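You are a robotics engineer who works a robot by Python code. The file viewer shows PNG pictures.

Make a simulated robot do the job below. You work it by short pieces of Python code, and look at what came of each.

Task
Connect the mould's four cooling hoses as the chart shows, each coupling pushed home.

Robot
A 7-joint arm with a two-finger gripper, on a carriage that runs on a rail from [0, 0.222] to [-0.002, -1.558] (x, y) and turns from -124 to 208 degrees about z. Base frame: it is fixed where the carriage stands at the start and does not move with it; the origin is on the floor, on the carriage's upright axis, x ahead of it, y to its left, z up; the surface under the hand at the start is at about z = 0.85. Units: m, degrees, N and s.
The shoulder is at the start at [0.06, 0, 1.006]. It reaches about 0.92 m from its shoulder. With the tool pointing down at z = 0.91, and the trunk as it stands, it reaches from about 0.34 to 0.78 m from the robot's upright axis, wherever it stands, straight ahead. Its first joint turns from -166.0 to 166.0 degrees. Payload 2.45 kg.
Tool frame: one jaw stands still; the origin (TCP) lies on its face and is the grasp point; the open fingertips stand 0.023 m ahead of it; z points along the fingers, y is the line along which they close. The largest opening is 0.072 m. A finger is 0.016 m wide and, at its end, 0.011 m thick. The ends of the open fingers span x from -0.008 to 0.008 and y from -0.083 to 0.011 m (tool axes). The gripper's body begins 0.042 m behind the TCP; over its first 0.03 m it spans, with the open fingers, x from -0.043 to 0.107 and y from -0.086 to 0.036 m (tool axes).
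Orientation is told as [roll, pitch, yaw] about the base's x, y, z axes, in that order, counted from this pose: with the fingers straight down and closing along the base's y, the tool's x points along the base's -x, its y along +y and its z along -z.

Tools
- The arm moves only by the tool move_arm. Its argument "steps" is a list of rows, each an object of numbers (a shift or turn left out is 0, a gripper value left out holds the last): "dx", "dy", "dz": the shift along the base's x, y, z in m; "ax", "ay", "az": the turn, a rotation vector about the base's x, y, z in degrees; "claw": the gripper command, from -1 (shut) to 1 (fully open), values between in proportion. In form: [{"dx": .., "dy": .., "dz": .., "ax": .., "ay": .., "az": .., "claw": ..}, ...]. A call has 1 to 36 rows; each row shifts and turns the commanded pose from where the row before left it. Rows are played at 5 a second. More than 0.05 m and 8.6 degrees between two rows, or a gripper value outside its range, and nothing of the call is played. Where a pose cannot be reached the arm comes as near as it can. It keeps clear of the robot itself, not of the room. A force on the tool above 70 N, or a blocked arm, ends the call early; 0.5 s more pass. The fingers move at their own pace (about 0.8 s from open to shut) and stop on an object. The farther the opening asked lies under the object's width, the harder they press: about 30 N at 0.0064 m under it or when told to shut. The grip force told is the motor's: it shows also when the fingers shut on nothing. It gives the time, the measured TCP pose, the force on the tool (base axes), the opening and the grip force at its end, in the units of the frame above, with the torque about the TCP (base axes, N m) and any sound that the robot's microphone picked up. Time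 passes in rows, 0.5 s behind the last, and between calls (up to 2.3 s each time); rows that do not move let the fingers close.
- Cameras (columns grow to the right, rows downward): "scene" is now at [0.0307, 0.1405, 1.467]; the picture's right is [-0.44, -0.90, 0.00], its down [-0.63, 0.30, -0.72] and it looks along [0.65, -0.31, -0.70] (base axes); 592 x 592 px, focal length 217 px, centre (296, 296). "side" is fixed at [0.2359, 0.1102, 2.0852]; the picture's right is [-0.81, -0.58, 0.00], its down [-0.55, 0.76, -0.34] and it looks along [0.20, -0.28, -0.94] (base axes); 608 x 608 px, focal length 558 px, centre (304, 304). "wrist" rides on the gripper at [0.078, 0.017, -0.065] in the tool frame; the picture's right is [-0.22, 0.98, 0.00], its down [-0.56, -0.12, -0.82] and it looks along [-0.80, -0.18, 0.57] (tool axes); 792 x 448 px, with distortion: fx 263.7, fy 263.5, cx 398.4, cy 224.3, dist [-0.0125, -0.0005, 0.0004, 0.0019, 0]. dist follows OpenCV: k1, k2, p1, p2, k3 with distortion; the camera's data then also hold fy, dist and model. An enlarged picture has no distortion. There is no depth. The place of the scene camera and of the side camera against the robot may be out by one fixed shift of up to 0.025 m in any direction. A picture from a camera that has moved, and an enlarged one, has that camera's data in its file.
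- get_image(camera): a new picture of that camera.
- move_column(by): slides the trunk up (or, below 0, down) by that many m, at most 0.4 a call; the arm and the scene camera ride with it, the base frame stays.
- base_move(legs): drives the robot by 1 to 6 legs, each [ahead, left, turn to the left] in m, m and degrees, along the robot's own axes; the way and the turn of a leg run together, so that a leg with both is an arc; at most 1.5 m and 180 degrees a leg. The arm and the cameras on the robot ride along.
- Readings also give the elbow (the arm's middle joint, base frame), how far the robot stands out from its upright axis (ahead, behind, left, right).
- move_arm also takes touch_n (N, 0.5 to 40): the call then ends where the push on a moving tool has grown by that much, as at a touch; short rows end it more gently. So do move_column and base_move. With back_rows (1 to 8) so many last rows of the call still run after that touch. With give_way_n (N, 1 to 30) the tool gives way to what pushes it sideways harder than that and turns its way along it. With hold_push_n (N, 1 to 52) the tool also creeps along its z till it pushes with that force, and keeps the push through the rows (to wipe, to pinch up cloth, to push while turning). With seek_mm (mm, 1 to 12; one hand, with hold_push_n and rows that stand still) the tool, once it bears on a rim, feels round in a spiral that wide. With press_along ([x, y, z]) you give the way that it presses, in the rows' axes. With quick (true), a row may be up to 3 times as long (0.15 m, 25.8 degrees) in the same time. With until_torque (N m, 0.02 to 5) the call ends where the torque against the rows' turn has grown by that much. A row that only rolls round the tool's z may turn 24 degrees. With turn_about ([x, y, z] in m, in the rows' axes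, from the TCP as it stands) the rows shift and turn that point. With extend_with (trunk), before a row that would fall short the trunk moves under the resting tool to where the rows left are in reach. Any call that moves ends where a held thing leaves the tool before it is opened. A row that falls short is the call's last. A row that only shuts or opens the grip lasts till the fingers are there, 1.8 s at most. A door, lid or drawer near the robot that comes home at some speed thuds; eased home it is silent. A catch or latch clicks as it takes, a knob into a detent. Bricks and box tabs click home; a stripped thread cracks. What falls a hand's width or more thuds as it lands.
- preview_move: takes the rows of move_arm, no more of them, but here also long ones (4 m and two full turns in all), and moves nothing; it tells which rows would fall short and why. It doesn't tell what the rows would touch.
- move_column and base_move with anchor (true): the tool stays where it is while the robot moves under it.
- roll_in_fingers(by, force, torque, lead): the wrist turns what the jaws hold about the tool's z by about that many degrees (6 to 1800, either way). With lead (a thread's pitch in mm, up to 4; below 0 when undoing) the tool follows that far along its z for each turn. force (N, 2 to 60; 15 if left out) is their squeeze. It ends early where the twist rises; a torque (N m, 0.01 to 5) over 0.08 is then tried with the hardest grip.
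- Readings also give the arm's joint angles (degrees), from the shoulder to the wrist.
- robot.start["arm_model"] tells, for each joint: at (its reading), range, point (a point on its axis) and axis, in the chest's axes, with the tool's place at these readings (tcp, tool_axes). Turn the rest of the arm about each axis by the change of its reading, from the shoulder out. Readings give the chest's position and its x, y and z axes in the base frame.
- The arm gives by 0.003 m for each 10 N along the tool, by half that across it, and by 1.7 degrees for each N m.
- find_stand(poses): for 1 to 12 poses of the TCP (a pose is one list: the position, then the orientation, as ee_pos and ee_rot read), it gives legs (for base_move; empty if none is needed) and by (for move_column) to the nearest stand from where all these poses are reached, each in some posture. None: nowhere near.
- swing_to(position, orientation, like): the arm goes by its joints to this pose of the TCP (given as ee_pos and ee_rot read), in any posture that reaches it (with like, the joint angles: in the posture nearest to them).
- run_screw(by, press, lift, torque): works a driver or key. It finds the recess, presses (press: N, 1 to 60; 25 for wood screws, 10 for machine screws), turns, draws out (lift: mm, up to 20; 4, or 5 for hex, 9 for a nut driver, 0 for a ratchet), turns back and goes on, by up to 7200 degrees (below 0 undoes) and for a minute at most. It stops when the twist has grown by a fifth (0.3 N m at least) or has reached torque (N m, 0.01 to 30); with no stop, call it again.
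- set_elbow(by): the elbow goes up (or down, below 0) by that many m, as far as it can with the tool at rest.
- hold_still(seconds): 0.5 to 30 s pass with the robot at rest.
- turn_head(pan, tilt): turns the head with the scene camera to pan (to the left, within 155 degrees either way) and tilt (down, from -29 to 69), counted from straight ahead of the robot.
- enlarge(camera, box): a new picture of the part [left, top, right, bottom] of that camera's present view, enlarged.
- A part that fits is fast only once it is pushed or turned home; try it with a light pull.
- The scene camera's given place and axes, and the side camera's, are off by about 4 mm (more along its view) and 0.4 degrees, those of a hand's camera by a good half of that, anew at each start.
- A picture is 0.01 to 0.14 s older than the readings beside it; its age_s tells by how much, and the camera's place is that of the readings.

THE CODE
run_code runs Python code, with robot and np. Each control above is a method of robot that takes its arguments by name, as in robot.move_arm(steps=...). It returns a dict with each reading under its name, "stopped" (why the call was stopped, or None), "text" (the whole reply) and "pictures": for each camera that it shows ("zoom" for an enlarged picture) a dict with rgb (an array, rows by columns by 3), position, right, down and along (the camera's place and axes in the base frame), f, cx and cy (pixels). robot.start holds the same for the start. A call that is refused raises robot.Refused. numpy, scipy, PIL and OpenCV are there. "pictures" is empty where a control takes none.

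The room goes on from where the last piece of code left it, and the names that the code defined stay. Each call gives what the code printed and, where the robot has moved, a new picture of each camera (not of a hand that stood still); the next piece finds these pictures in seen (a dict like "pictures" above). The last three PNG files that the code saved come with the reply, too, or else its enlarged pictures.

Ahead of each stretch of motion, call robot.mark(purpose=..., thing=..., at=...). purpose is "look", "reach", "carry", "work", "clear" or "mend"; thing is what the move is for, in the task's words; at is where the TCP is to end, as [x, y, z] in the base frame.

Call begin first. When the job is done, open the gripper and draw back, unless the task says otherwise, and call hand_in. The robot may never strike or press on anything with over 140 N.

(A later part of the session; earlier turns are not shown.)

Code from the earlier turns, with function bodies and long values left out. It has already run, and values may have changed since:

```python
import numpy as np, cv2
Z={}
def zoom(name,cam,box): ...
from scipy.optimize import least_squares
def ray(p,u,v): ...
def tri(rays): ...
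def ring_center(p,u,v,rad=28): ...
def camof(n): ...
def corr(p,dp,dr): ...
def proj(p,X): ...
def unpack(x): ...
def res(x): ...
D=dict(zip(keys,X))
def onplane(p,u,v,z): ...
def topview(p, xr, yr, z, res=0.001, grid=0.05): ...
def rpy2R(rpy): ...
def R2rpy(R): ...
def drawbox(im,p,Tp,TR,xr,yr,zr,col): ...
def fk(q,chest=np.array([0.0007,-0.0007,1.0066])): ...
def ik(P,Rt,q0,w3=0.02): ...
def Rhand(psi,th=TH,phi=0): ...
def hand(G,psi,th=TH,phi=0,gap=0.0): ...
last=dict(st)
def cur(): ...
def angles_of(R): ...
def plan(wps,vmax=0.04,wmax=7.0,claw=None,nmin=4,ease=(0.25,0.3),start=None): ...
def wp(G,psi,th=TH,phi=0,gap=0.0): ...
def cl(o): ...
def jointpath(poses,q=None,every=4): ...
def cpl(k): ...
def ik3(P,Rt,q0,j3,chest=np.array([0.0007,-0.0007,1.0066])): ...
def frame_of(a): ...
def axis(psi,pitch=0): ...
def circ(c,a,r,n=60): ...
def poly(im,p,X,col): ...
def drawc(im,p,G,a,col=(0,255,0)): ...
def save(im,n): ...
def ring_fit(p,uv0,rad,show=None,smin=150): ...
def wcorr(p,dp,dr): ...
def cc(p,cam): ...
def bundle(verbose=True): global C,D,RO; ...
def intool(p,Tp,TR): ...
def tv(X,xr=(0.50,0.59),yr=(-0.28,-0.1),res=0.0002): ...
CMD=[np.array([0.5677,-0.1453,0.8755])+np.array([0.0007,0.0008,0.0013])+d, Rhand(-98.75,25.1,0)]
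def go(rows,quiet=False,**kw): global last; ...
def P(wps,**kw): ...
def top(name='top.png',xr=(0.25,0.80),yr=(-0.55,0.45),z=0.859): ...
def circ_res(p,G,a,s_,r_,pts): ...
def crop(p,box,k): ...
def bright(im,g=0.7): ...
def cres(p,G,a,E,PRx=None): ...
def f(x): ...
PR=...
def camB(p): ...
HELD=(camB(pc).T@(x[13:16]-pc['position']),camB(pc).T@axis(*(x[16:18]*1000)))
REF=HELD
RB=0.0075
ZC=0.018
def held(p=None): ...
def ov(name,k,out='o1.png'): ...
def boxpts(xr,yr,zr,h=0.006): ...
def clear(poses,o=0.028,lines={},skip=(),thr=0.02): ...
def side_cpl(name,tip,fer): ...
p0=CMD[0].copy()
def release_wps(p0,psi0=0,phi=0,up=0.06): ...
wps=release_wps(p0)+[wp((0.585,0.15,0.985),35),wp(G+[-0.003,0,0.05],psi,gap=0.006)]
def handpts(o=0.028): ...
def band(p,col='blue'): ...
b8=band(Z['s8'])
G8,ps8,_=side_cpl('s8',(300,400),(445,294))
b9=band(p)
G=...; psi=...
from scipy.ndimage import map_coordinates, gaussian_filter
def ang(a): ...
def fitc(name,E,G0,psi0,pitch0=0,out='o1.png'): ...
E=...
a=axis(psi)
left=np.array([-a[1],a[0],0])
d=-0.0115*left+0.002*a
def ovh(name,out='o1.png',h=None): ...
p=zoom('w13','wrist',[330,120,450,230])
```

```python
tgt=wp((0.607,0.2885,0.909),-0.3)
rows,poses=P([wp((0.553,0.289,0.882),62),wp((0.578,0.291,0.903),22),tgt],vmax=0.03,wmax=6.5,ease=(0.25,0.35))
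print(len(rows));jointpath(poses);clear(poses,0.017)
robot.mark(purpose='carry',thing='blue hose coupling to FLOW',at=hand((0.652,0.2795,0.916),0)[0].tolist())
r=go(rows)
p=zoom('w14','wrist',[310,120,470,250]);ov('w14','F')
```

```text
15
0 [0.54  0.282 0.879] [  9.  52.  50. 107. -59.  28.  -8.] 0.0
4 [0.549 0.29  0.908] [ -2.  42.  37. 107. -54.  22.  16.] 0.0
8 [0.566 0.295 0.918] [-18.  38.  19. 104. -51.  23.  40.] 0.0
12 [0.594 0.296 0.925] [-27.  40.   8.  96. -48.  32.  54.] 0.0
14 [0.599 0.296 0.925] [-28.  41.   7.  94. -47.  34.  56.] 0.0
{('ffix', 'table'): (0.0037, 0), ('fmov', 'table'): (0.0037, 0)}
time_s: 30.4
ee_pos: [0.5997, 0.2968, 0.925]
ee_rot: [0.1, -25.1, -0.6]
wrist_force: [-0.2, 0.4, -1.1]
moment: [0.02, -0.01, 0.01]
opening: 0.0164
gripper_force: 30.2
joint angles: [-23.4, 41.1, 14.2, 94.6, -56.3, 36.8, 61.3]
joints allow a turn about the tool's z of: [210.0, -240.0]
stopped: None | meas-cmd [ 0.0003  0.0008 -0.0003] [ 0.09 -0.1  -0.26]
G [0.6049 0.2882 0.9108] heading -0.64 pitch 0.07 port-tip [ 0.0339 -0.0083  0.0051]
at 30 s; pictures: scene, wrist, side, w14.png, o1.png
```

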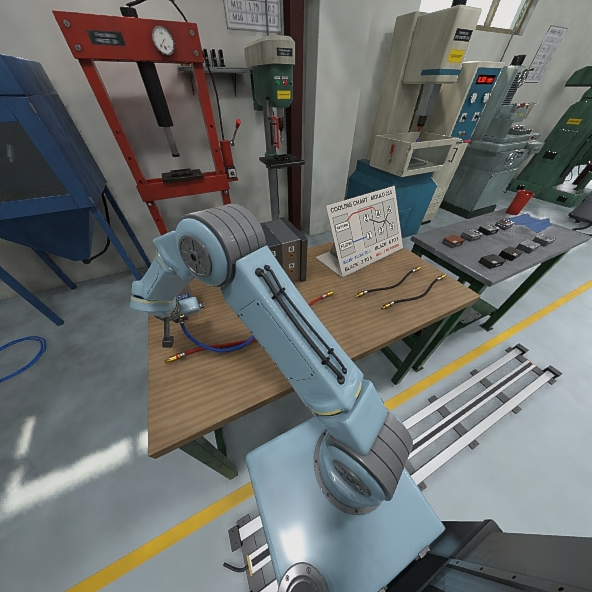

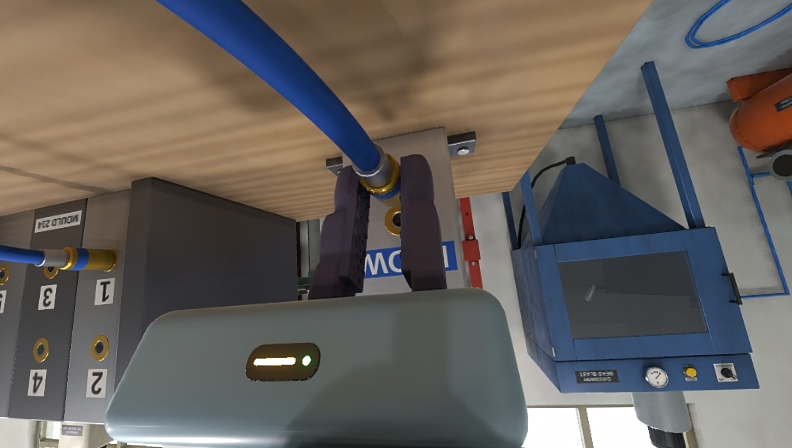

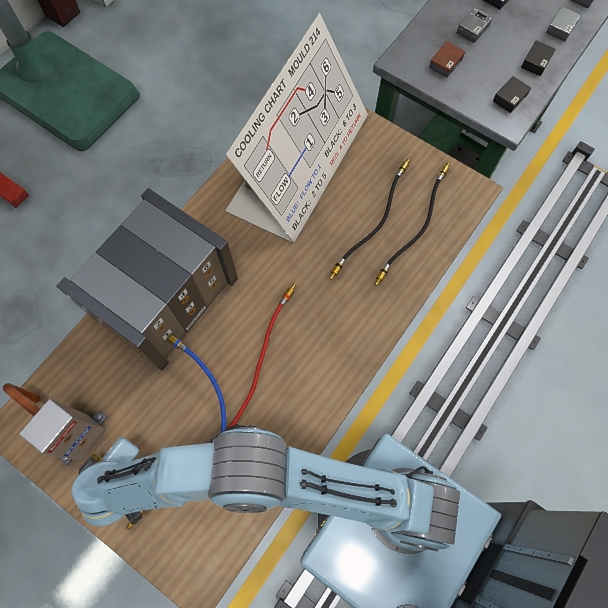

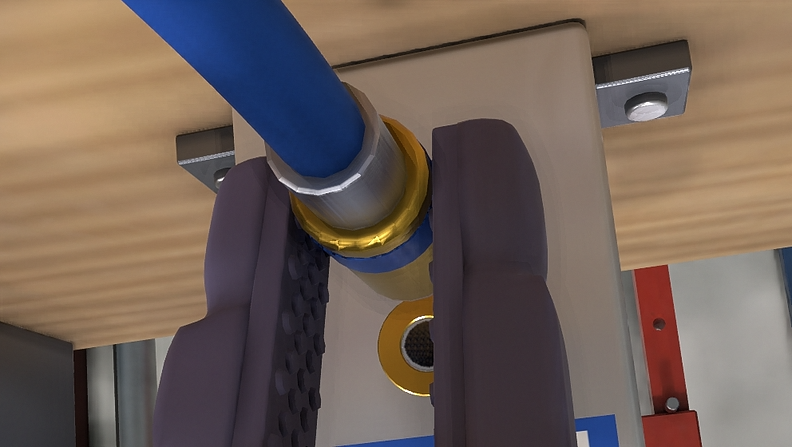

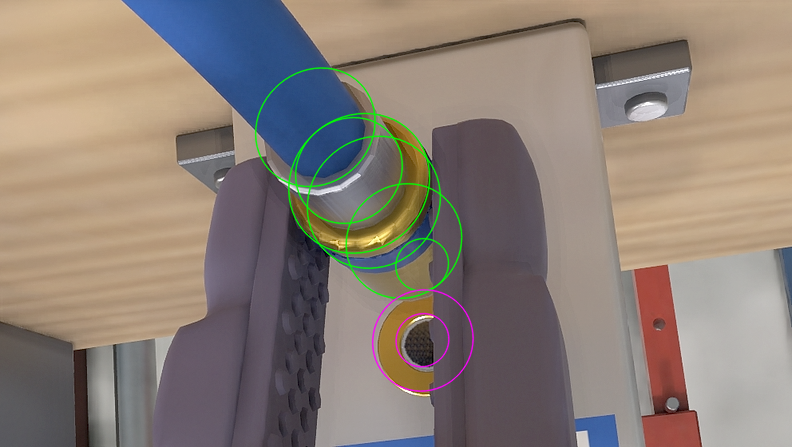

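```python
def edge_pts(p,X,nrm_uv,rng,lab):
    uv=proj(p,X);t=np.arange(-rng,rng+0.01,0.5)
    S=uv[:,None]+nrm_uv[:,None]*t[None,:,None]
    V=np.stack([map_coordinates(lab[...,c],[S[...,1],S[...,0]],order=1,mode='nearest') for c in range(3)],-1)
    g=np.linalg.norm(np.gradient(V,axis=1),axis=2)*np.exp(-0.5*(t/(rng*0.9))**2)
    j=g.argmax(1);return S[np.arange(len(j)),j],g.max(1)
def finger_mask(p):
    # both fingers, as projected from the hand
    Rc=cur()[1];pc=p;B=camB(pc);m=np.zeros(p['rgb'].shape[:2],np.uint8);Gr=pc['position']+B@REF[0]
    o=last['opening'];T=Gr-Rc@np.array([0.001,-0.0075,0.0175])
    for ys in((-0.0008,0.016),(-o+0.0008,-o-0.016)):
        uv=proj(pc,T+boxpts((-.008,.008),ys,(.024,-.035),0.02)@Rc.T);cv2.fillConvexPoly(m,cv2.convexHull(uv.astype(np.int32)),1)
    return m
def autoc(name,h0=None,out='o1.png',keys=('fer','b0','b1','sh','jun'),rngs=(12,8,5,3),mask=True):
    pc=cc(Z[name],'wrist');B=camB(pc);h0=h0 or HELD
    G0=pc['position']+B@h0[0];x=np.r_[G0,np.array(ang(B@h0[1]))/1000]
    lab=cv2.cvtColor(bright(pc['rgb']),cv2.COLOR_RGB2LAB).astype(float);lab=gaussian_filter(lab,(1,1,0))*[0.6,1,1]
    fm=finger_mask(pc) if mask else np.zeros(lab.shape[:2],np.uint8)
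    for rng in rngs:
        Gx,a=x[:3],axis(*(x[3:]*1000));E={}
        for k in keys:
            s_,r_=PR[k];X=circ(Gx+a*s_,a,r_,72)[:-1];n=(X-Gx-a*s_)/r_;v=pc['position']-X;v/=np.linalg.norm(v,axis=1)[:,None]
            fc=(n*v).sum(1);vis=fc>(-0.08 if k=='fer' else 0.06)
            uv=proj(pc,X);tg=np.roll(uv,-1,0)-np.roll(uv,1,0);tg/=np.linalg.norm(tg,axis=1)[:,None];nu=np.c_[tg[:,1],-tg[:,0]]
            ui=np.clip(uv.round().astype(int),0,[fm.shape[1]-1,fm.shape[0]-1])
            if k not in('fer','jun'): vis&=fm[ui[:,1],ui[:,0]]==0
            if vis.sum()<3: continue
            pts,g=edge_pts(pc,X[vis],nu[vis],rng,lab);E[k]=pts[g>0.7]
        E={k:v for k,v in E.items() if len(v)}
        s=least_squares(lambda y:cres(pc,y[:3],axis(*(y[3:]*1000)),E)/1.0,x,x_scale=0.001,loss='cauchy');x=s.x
    Gf,af=x[:3],axis(*(x[3:]*1000));im=bright(pc['rgb']);drawc(im,pc,Gf,af)
    for v in E.values():
        for q in v: cv2.circle(im,tuple(q.round().astype(int)),1,(255,0,0),-1)
    save(im,out);h=(B.T@(Gf-pc['position']),B.T@af);d=B@(h[0]-REF[0]);ar=B@REF[1]
    print(name,'med',np.median(np.abs(s.fun)).round(2),'n',len(s.fun),'| vs reference: world',d,'along',(d@ar).round(4),'ang',(np.array(ang(af))-ang(ar)).round(2))
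    return h
def port_in(name,k,out=None,rngs=(10,6,3),h=None):
    pc=cc(Z[name],'wrist');B=camB(pc);h=h or HELD;X0=D[k].copy()
    lab=cv2.cvtColor(bright(pc['rgb']),cv2.COLOR_RGB2LAB).astype(float);lab=gaussian_filter(lab,(1,1,0))*[0.15,1,1]
    fm=finger_mask(pc);Gh,ah=pc['position']+B@h[0],B@h[1]
    uv=proj(pc,np.r_[circ(Gh+0.017*ah,ah,0.0095),circ(Gh-0.025*ah,ah,0.009)]);cv2.fillConvexPoly(fm,cv2.convexHull(uv.astype(np.int32)),1)
    for rng in rngs:
        X=circ(X0,[1,0,0],RO,90)[:-1];uv=proj(pc,X);tg=np.roll(uv,-1,0)-np.roll(uv,1,0);tg/=np.linalg.norm(tg,axis=1)[:,None];nu=np.c_[tg[:,1],-tg[:,0]]
        ui=uv.round().astype(int);vis=(ui[:,0]>3)&(ui[:,1]>3)&(ui[:,0]<fm.shape[1]-3)&(ui[:,1]<fm.shape[0]-3);ui=np.clip(ui,0,[fm.shape[1]-1,fm.shape[0]-1]);vis&=fm[ui[:,1],ui[:,0]]==0
        pts,g=edge_pts(pc,X[vis],nu[vis],rng,lab);pts=pts[g>1]
        s=least_squares(lambda y:circ_res(pc,np.r_[X0[0],y],np.array([1.,0,0]),0,RO,pts),X0[1:],x_scale=0.001,loss='cauchy');X0[1:]=s.x
    im=bright(pc['rgb']);drawc(im,pc,Gh,ah)
    for r_ in(0.0055,RO): poly(im,pc,circ(X0,[1,0,0],r_),(255,0,255))
    for q in pts: cv2.circle(im,tuple(q.round().astype(int)),1,(255,0,0),-1)
    if out: save(im,out)
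    off=X0-(Gh+0.033*ah);print(k,'n',len(pts),'med',np.median(np.abs(s.fun)).round(2),'seen-model',X0-D[k],'port-tip',off,'heading,pitch',np.round(ang(ah),2));return off,ang(ah)
Tsave=last
h=autoc('w7',REF,'o3.png')
HELD=autoc('w14',(REF[0]+0.003*REF[1],REF[1]),'o1.png')
off,an=port_in('w14','F','o2.png')
```

```text
w7 med 0.49 n 100 | vs reference: world [ 0.0004  0.     -0.0001] along 0.0004 ang [0.01 0.33]
w14 med 0.45 n 96 | vs reference: world [ 0.0039  0.     -0.0004] along 0.0039 ang [1.15 0.35]
F n 30 med 0.02 seen-model [0.    0.001 0.001] port-tip [ 0.03   -0.0079  0.0062] heading,pitch [0.51 0.42]
at 30 s; pictures: o3.png, o1.png, o2.png
```

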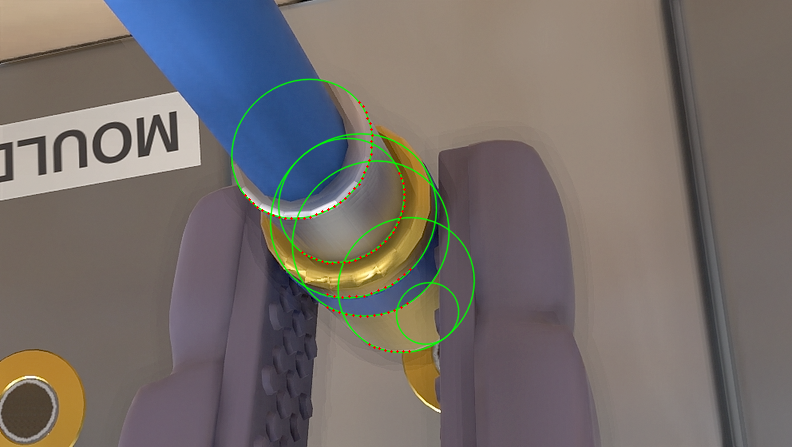

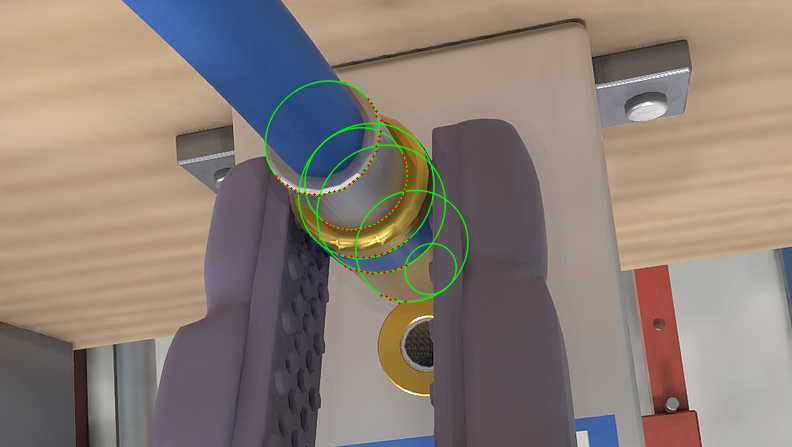

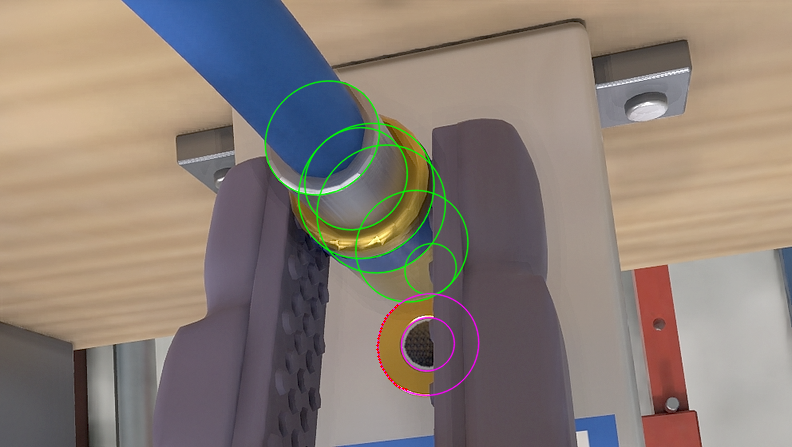

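```python
def insert(off,thing,depth=0.007,rot=(0,0,0),n1=5):
    off=np.array(off);m0=cur()[0];xa=max(off[0]-0.006,0.004)
    robot.mark(purpose='work',thing=thing,at=(CMD[0]+off+[0.016,0,0]).tolist())
    t=np.linspace(0,1,n1+1);sx=np.diff(t**1.3)*xa;sl=np.diff(np.sin(t*np.pi/2)**1.5)
    rows=[dict(dx=float(a),dy=float(b*off[1]),dz=float(b*off[2]),ax=float(b*rot[0]),ay=float(b*rot[1]),az=float(b*rot[2])) for a,b in zip(sx,sl)]
    rest=off[0]-xa+depth;n2=int(np.ceil(rest/0.0045));rows+=[dict(dx=float(rest/n2))]*n2
    r=go(rows,touch_n=9)
    adv=cur()[0][0]-m0[0];print('depth now',adv-off[0]);return adv-off[0],r
def push(n=6,f=26):
    m1=cur()[0];r=go([dict(dx=0)]*n,hold_push_n=f,press_along=[1,0,0]);print('advance',cur()[0]-m1);return r
def tug():
    m1=cur()[0];F=last['wrist_force'];back=(-F[0]+6)/2300.
    r=go([dict(dx=-back/3)]*3);print('moved',cur()[0]-m1)
    CMD[0]=cur()[0]-np.array(last['wrist_force'])/2300.;CMD[1]=cur()[1];return r
dep,r=insert(off,'push blue coupling home in FLOW')
if dep>0.004:
    r=push()
    if 'snap' in r['text']: r=tug()
p=zoom('w15','wrist',[330,120,450,230])
```

```text
time_s: 32.5
ee_pos: [0.6331, 0.2902, 0.9322]
ee_rot: [0.0, -24.9, -0.6]
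wrist_force: [-4.8, -1.5, -0.4]
moment: [-0.02, 0.04, -0.06]
opening: 0.0164
gripper_force: 29.6
joint angles: [-20.3, 43.9, 16.0, 87.7, -54.2, 40.7, 53.3]
joints allow a turn about the tool's z of: [210.0, -230.0]
stopped: None | meas-cmd [-0.0033  0.0021  0.0007] [ 0.   0.1 -0.3]
depth now 0.0033806435038186144
at 33 s; pictures: scene, wrist, side, w15.png
```

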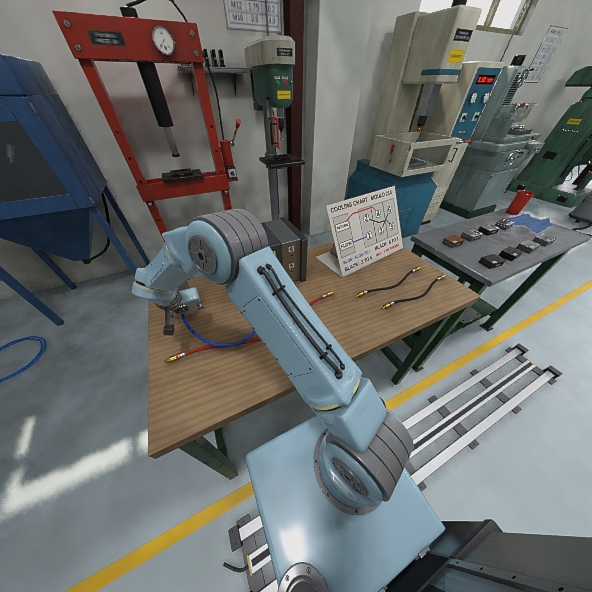

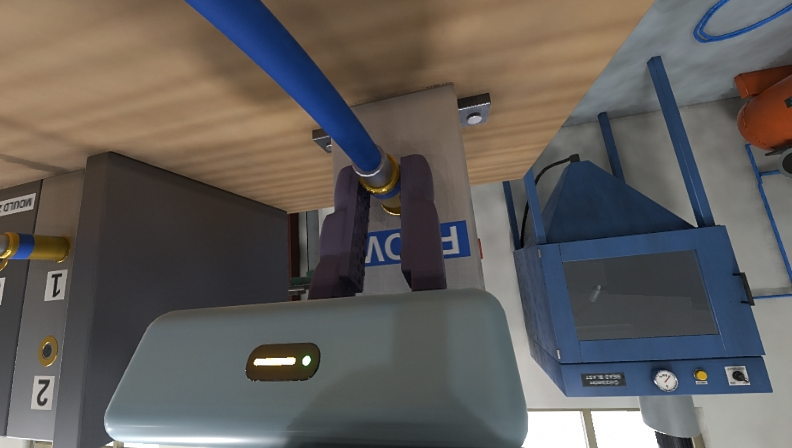

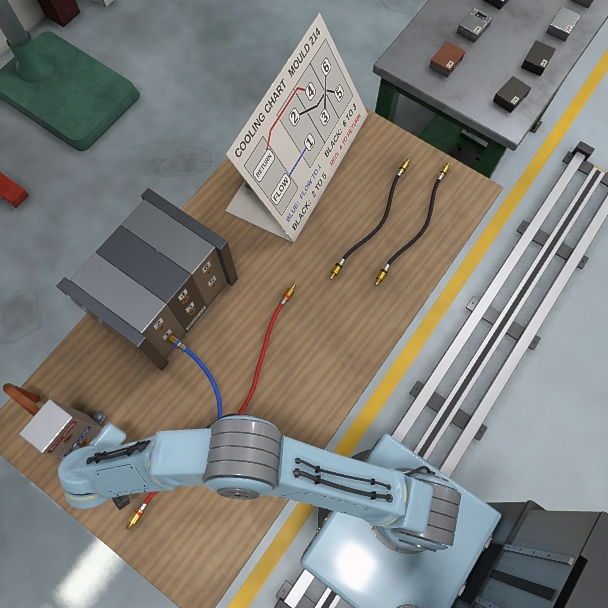

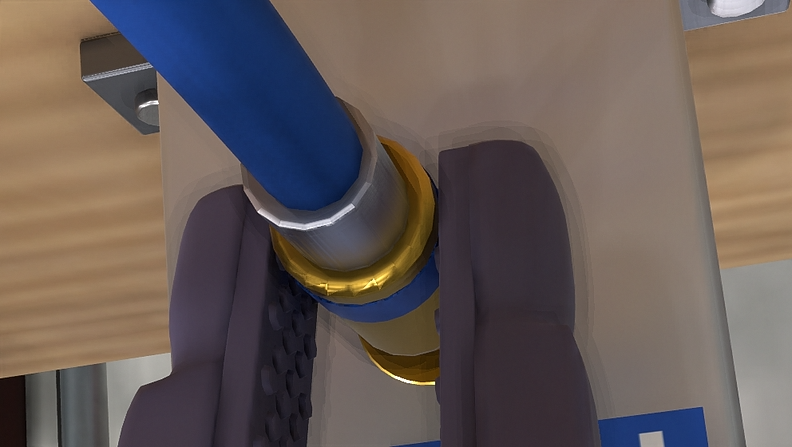

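```python
HELD=autoc('w15',HELD,'o1.png',rngs=(6,4,3))
off,an=port_in('w15','F','o2.png',rngs=(16,8,3))
```

```text
w15 med 0.48 n 97 | vs reference: world [ 0.004  -0.0001 -0.0004] along 0.004 ang [0.85 0.44]
F n 14 med 0.61 seen-model [0.     0.0005 0.0007] port-tip [-0.0036 -0.001  -0.0011] heading,pitch [0.26 0.25]
at 33 s; pictures: o1.png, o2.png
```

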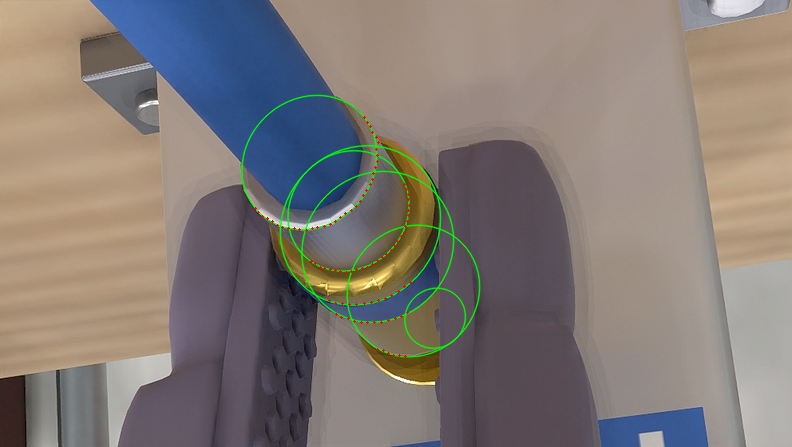

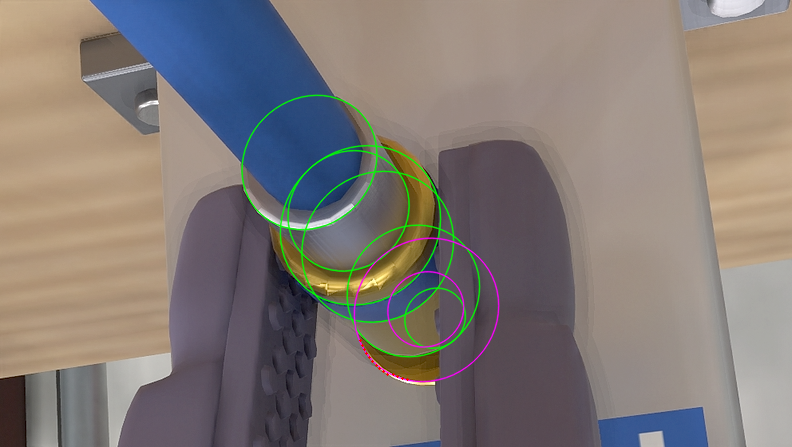

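```python
m1=cur()[0]
r=go([dict(dx=0.002,dy=-0.001,dz=-0.001),dict(dx=0.003)],touch_n=12);print('advance',cur()[0]-m1)
if cur()[0][0]-m1[0]>0.002:
    r=push()
    if 'snap' in r['text']: r=tug()
p=zoom('w15','wrist',[330,120,450,230])
```

```text
time_s: 33.3
ee_pos: [0.6384, 0.2888, 0.9321]
ee_rot: [0.2, -25.1, -0.4]
wrist_force: [-5.6, 1.8, 1.5]
moment: [0.01, 0.03, 0.03]
opening: 0.0164
gripper_force: 29.7
joint angles: [-20.0, 44.3, 16.2, 86.9, -54.1, 40.7, 52.7]
joints allow a turn about the tool's z of: [210.0, -230.0]
stopped: None | meas-cmd [-0.003   0.0017  0.0016] [ 0.18 -0.1  -0.02]
advance [ 0.0053 -0.0014 -0.0001]
time_s: 34.7
ee_pos: [0.645, 0.2889, 0.9325]
ee_rot: [0.0, -24.5, -0.7]
wrist_force: [-21.6, 0.3, 0.9]
mean force: [-15.72, 0.19, 2.05]
moment: [-0.02, 0.27, -0.13]
opening: 0.0164
gripper_force: 29.8
joint angles: [-19.5, 45.5, 16.8, 84.4, -53.3, 42.7, 50.1]
joints allow a turn about the tool's z of: [210.0, -230.0]
heard: snap
stopped: None | meas-cmd [0. 0. 0.] [0. 0. 0.]
advance [0.0066 0.0001 0.0004]
time_s: 35.8
ee_pos: [0.6434, 0.2897, 0.9312]
ee_rot: [0.2, -25.6, -0.2]
wrist_force: [11.5, 3.8, 1.5]
moment: [0.07, -0.19, 0.26]
opening: 0.0164
gripper_force: 29.6
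joint angles: [-20.1, 44.6, 15.8, 86.2, -54.2, 40.1, 52.5]
joints allow a turn about the tool's z of: [210.0, -230.0]
stopped: None | meas-cmd [ 0.0104  0.0008 -0.0013] [ 0.17 -1.1   0.58]
moved [-0.0016  0.0008 -0.0013]
at 36 s; pictures: scene, wrist, side, w15.png
```

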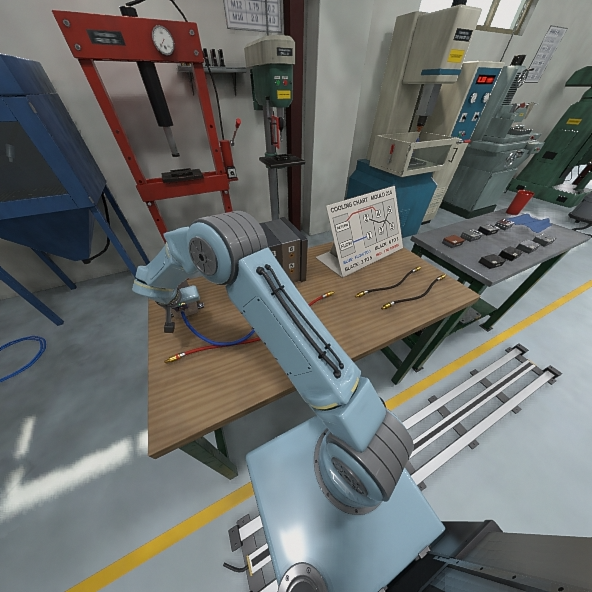

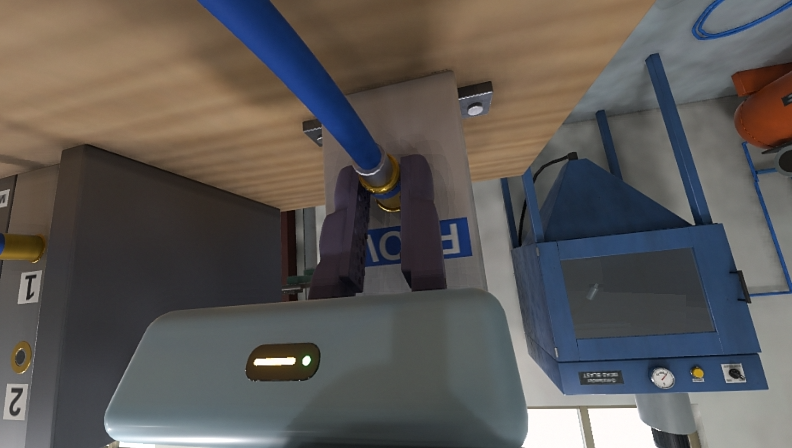

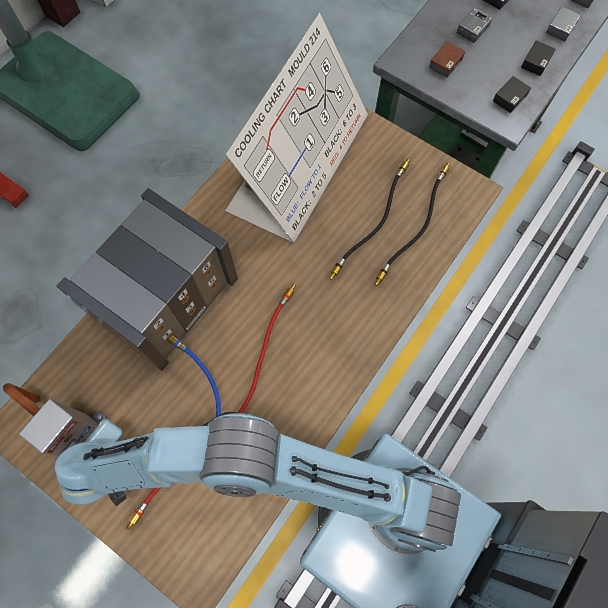

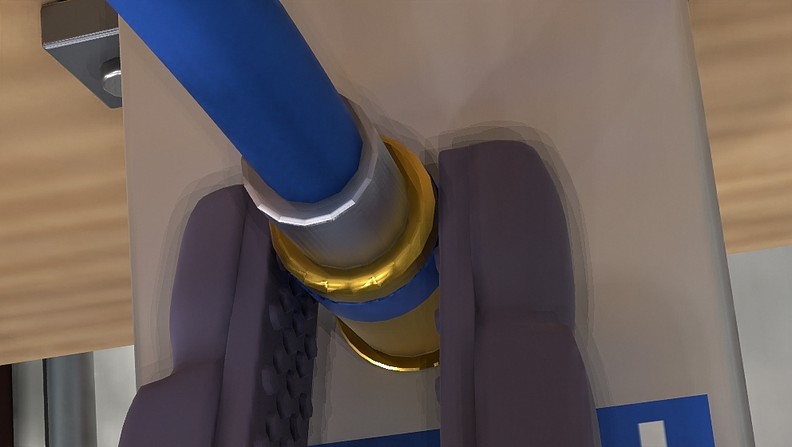

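```python
G,psi,L=side_cpl('s_rb2',(400,504),(509,347));print(G,psi,L);G[2]=0.859
def arc_hose(A,B,L,sag=0.02,n=50):
    # rough loop between two ports
    A=np.array(A,float);B=np.array(B,float);t=np.linspace(0,1,n)[:,None]
    def mk(k):
        P0=A-[0.043,0,0];P3=B-[0.043,0,0];P1=P0-[k,0,0];P2=P3-[k,0,0]
        X=(1-t)**3*P0+3*(1-t)**2*t*P1+3*(1-t)*t*t*P2+t**3*P3;X[:,2]-=sag*((P0[0]-X[:,0])/(0.75*k))**1.5;return X
    from scipy.optimize import brentq
    k=brentq(lambda k:np.linalg.norm(np.diff(mk(k),axis=0),axis=1).sum()-L,0.01,0.5)
    return np.r_[np.linspace(A,A-[0.043,0,0],8),mk(k),np.linspace(B-[0.043,0,0],B,8)]
blue=arc_hose(D['1'],D['F'],0.465,0.025)
print(blue[8:-8:5])
p0=cur()[0].copy()
wps=release_wps(p0,up=0.05)+[wp((0.56,0.325,0.965),42),wp(G+[0,0,0.05],psi,gap=0.005)]
CMDs=[CMD[0].copy(),CMD[1].copy()];CMD[0]=p0.copy()
rows,poses=P(wps,vmax=0.035,wmax=7,claw=cl(0.03),ease=(0.3,0.3))
CMD[0]=CMDs[0]
print(len(rows));jointpath(poses);clear(poses,0.03,{'blue':(blue,0.005)})
clear([hand(G+[0,0,z],psi,gap=0.005) for z in(0,0.02,0.04)],0.03,{'blue':(blue,0.005)})
p=zoom('c7','scene',[150,280,290,380])
```

```text
[0.5042 0.3275 0.86  ] 92.93745158244072 0.05929402555380593
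code45:8: RuntimeWarning: invalid value encountered in power
  X=(1-t)**3*P0+3*(1-t)**2*t*P1+3*(1-t)*t*t*P2+t**3*P3;X[:,2]-=sag*((P0[0]-X[:,0])/(0.75*k))**1.5;return X
Traceback (most recent call last):
  File "code45", line 12, in <module>
    blue=arc_hose(D['1'],D['F'],0.465,0.025)
  File "code45", line 10, in arc_hose
    k=brentq(lambda k:np.linalg.norm(np.diff(mk(k),axis=0),axis=1).sum()-L,0.01,0.5)
ValueError: The function value at x=0.01 is NaN; solver cannot continue.
at 36 s; pictures: none, as the robot has not moved
```

```python
from scipy.optimize import brentq
def arc_hose(A,B,L,sag=0.02,n=50):
    A=np.array(A,float);B=np.array(B,float);t=np.linspace(0,1,n)[:,None]
    def mk(k):
        P0=A-[0.043,0,0];P3=B-[0.043,0,0];P1=P0-[k,0,0];P2=P3-[k,0,0]
        X=(1-t)**3*P0+3*(1-t)**2*t*P1+3*(1-t)*t*t*P2+t**3*P3;X[:,2]-=sag*(np.abs(P0[0]-X[:,0])/(0.75*k))**1.5;return X
    k=brentq(lambda k:np.linalg.norm(np.diff(mk(k),axis=0),axis=1).sum()-L,0.01,0.5)
    return np.r_[np.linspace(A,A-[0.043,0,0],8),mk(k),np.linspace(B-[0.043,0,0],B,8)]
blue=arc_hose(D['1'],D['F'],0.465,0.025)
print(blue[8:-8:5])
p0=cur()[0].copy()
wps=release_wps(p0,up=0.05)+[wp((0.56,0.325,0.965),42),wp(G+[0,0,0.05],psi,gap=0.005)]
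rows,poses=plan(wps,vmax=0.035,wmax=7,claw=cl(0.03),ease=(0.3,0.3),start=(p0,CMD[1]))
print(len(rows));jointpath(poses);clear(poses,0.03,{'blue':(blue,0.005)})
clear([hand(G+[0,0,z],psi,gap=0.005) for z in(0,0.02,0.04)],0.03,{'blue':(blue,0.005)})
p=zoom('c7','scene',[150,280,290,380]);im=p['rgb'].copy();poly(im,cc(p,'scene'),blue,(0,255,0));save(im,'o1.png')
```

```text
[[0.6279 0.0094 0.9163]
 [0.5708 0.0173 0.9107]
 [0.5267 0.0386 0.9032]
 [0.4956 0.0699 0.8967]
 [0.4776 0.1077 0.8925]
 [0.4725 0.1486 0.8912]
 [0.4804 0.1892 0.893 ]
 [0.5013 0.226  0.8977]
 [0.5352 0.2555 0.9045]
 [0.582  0.2744 0.9119]]
20
0 [0.642 0.291 0.935] [-20.  44.  16.  86. -54.  41.  51.] 0.0
4 [0.595 0.303 0.98 ] [-20.  37.  19.  93. -51.  41.  45.] 0.0
8 [0.559 0.323 0.981] [-12.  35.  31.  99. -46.  33.  21.] 0.0
12 [0.525 0.325 0.972] [ -0.  38.  46. 104. -42.  32.  -8.] 0.0
16 [0.498 0.322 0.938] [  7.  46.  54. 106. -42.  35. -35.] 0.0
19 [0.492 0.319 0.925] [  7.  48.  55. 106. -41.  37. -45.] 0.0
{('box', 'man'): (0.015, 0), ('ffix', 'man'): (0.0133, 0), ('ffix', 'blue'): (0.0066, 0), ('fmov', 'man'): (0.0133, 0), ('fmov', 'blue'): (0.0129, 1)}
{('body', 'blue'): (0.0073, 0), ('cam', 'blue'): (-0.0019, 0), ('ffix', 'table'): (0.0001, 0), ('fmov', 'table'): (0.0001, 0)}
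at 36 s; pictures: c7.png, o1.png
```

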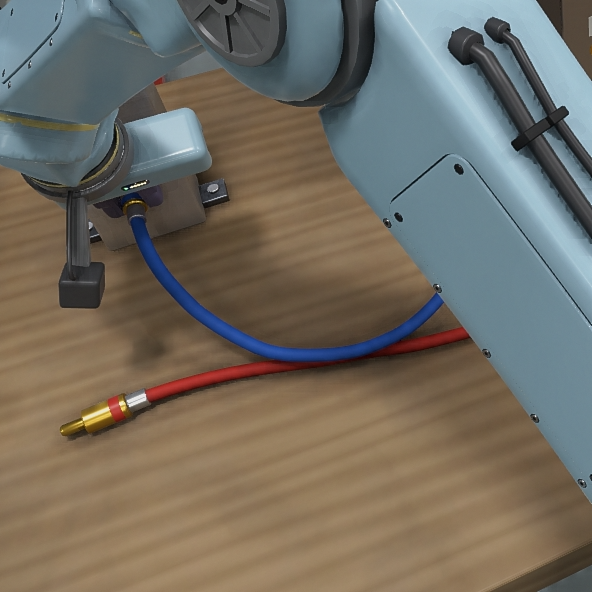

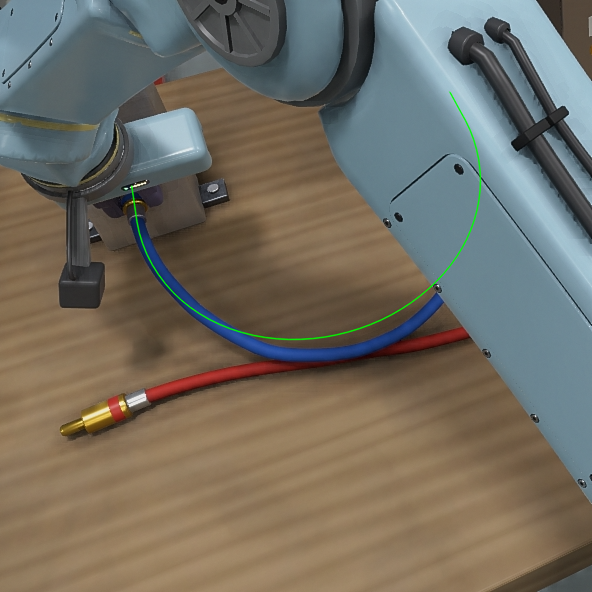

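```python
def let_go(thing,o=0.03):
    d=cur()[0]-CMD[0]
    robot.mark(purpose='clear',thing=thing,at=(cur()[0]-0.05*cur()[1][:,2]).tolist())
    return go([dict(dx=float(d[0]),dy=float(d[1]),dz=float(d[2])),dict(claw=cl(o))])
let_go('blue coupling in FLOW')
CMD[1]=Rhand(-0.4,25,0)
rows,poses=P(wps,vmax=0.035,wmax=7,claw=cl(0.03),ease=(0.3,0.3))
robot.mark(purpose='reach',thing='red hose coupling',at=hand(G,psi)[0].tolist())
r=go(rows)
p=zoom('w16','wrist',[290,10,450,170])
def pre(name,G,psi,pitch=0,out='o1.png',rngs=(25,15,8,4)):
    pc=cc(Z[name],'wrist');B=camB(pc)
    return autoc(name,(B.T@(G-pc['position']),B.T@axis(psi,pitch)),out,rngs=rngs,mask=False)
h=pre('w16',G,psi)
top()
```

```text
time_s: 36.4
ee_pos: [0.6459, 0.2892, 0.9316]
ee_rot: [-0.1, -25.0, -0.6]
wrist_force: [0.4, 0.1, 0.2]
moment: [0.01, -0.02, 0.0]
opening: 0.0294
gripper_force: 0.2
joint angles: [-20.0, 45.2, 16.1, 84.8, -53.6, 41.9, 51.1]
joints allow a turn about the tool's z of: [210.0, -230.0]
stopped: None | meas-cmd [ 0.0025 -0.0005  0.0004] [-0.27  0.6  -0.53]
time_s: 40.9
ee_pos: [0.4939, 0.3197, 0.9253]
ee_rot: [-0.2, -25.1, 92.9]
wrist_force: [0.1, 0.2, 0.3]
moment: [-0.03, 0.01, 0.02]
opening: 0.0294
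gripper_force: 0.0
joint angles: [10.1, 52.2, 61.4, 105.4, -52.2, 40.6, -37.6]
joints allow a turn about the tool's z of: [360.0, -140.0]
stopped: None | meas-cmd [ 0.0018  0.0004 -0.    ] [ 0.11 -0.18 -0.12]
w16 med 0.5 n 163 | vs reference: world [ 0.0007  0.0009 -0.0486] along 0.0009 ang [ 0.31 -0.36]
at 41 s; pictures: scene, wrist, side, w16.png, o1.png, top.png
```

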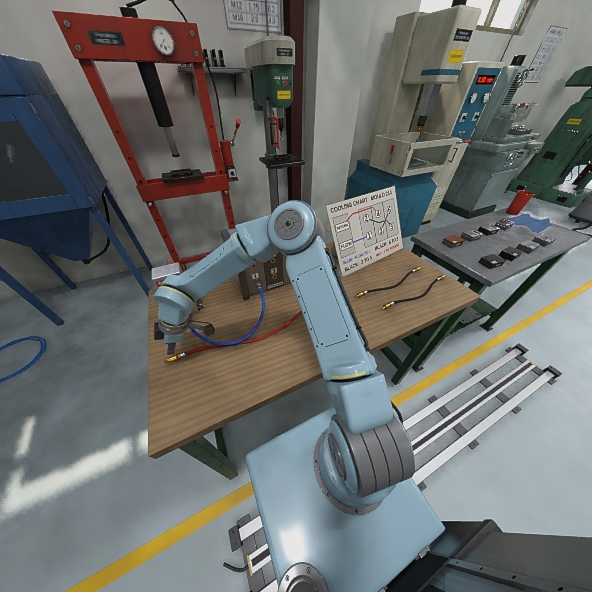

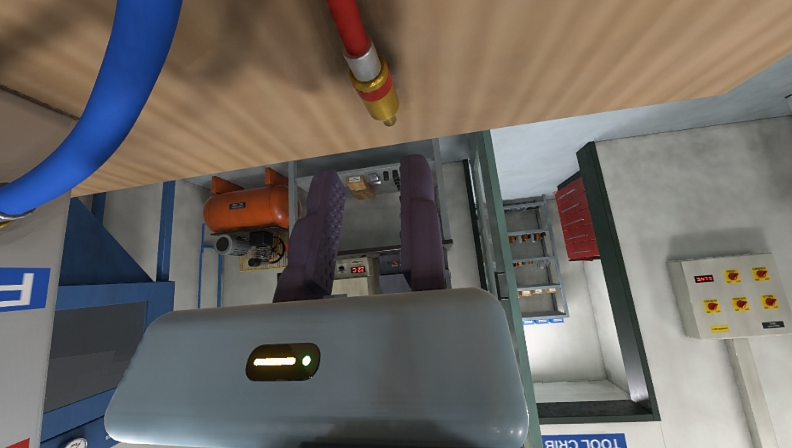

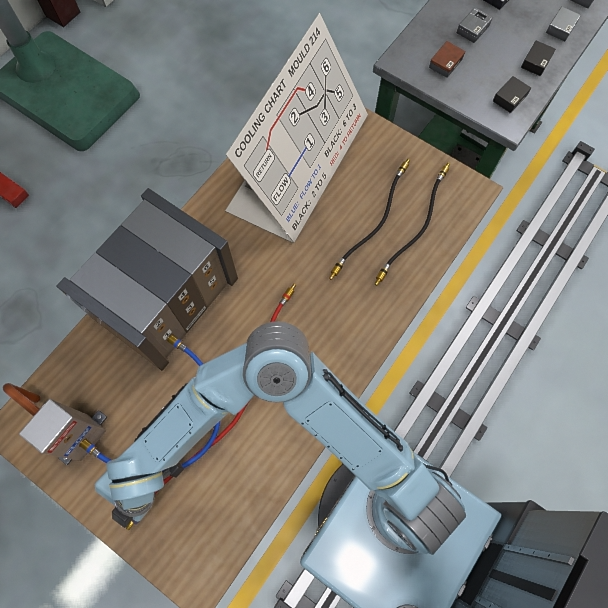

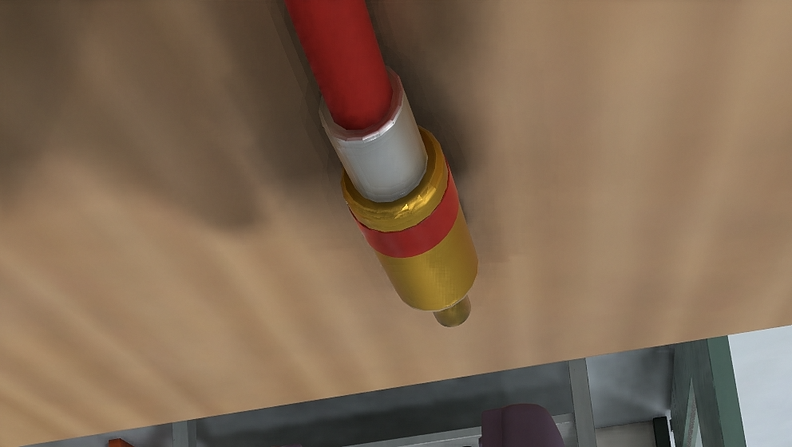

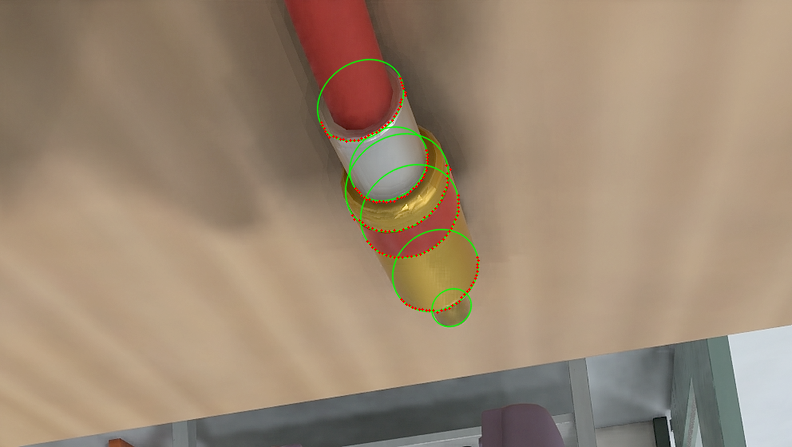

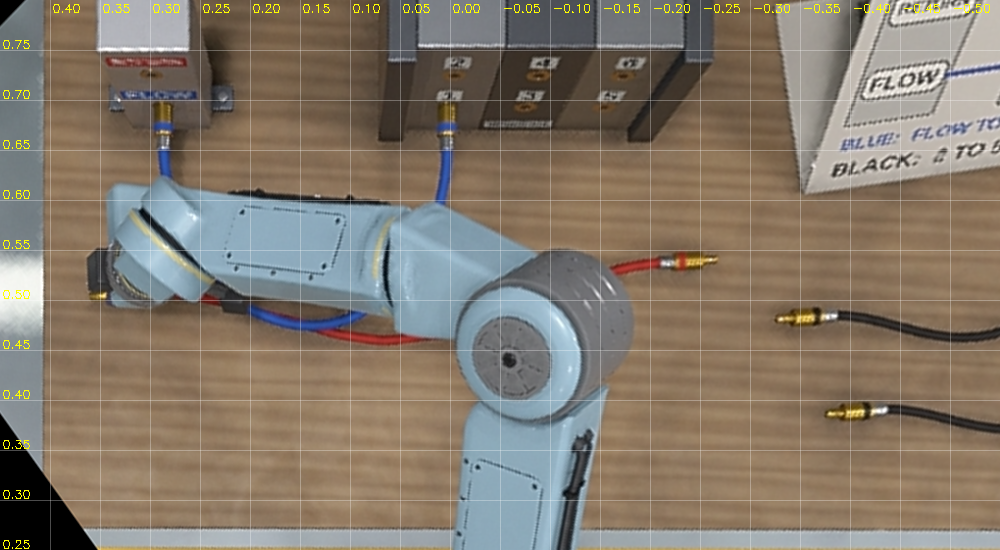

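```python
def grasp(h,name,thing,gap=0.004,dzmax=None,fwd=-0.001,o=None):
    pc=cc(Z[name],'wrist');B=camB(pc);d=B@(h[0]-REF[0]);a=B@h[1];ps,pt=ang(a);ps0,pt0=ang(B@REF[1])
    a2=axis(ps);left=np.array([-a2[1],a2[0],0]);dpsi=(ps-ps0+180)%360-180
    # where the reference grip point is now, in commanded terms
    ps_c,th_c,ph_c=angles_of(CMD[1]);Gc=CMD[0]+CMD[1]@np.array([0,-RB,ZC])
    Gt=Gc+d+fwd*a2
    zmin=0.8580
    print('target G',Gt,'dpsi',round(dpsi,1),'pitch',round(pt,1));Gt[2]=max(Gt[2],zmin)
    tgt=wp(Gt,ps_c+dpsi,gap=gap+0.0015)
    rows,poses=P([wp(Gt+[0,0,0.022],ps_c+dpsi,gap=gap+0.0015),tgt],vmax=0.016,wmax=5,ease=(0.2,0.5),claw=None if o is None else cl(o))
    s_=-(gap-0.0003)*left
    rows+=[dict(dx=float(s_[0]),dy=float(s_[1]),claw=-1),dict(claw=-1)]
    robot.mark(purpose='reach',thing=thing,at=hand(Gt,ps_c+dpsi)[0].tolist())
    return go(rows)
r=grasp(h,'w16','red hose coupling')
p=zoom('w17','wrist',[330,120,450,230]);HELD=autoc('w17',REF)
```

```text
target G [0.5    0.3272 0.8604] dpsi 0.3 pitch -0.4
time_s: 42.5
ee_pos: [0.4934, 0.3187, 0.8769]
ee_rot: [-0.1, -25.1, 92.9]
wrist_force: [-0.1, -0.1, 0.2]
moment: [-0.02, 0.02, 0.06]
opening: 0.0162
gripper_force: 29.7
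joint angles: [7.8, 55.2, 56.1, 107.0, -54.4, 33.8, -34.0]
joints allow a turn about the tool's z of: [320.0, -150.0]
stopped: None | meas-cmd [ 0.0023 -0.0003  0.0002] [ 0.1  -0.09 -0.4 ]
w17 med 0.5 n 94 | vs reference: world [-0.0004  0.0077 -0.0021] along 0.0077 ang [2.42 2.1 ]
at 43 s; pictures: scene, wrist, side, w17.png, o1.png
```

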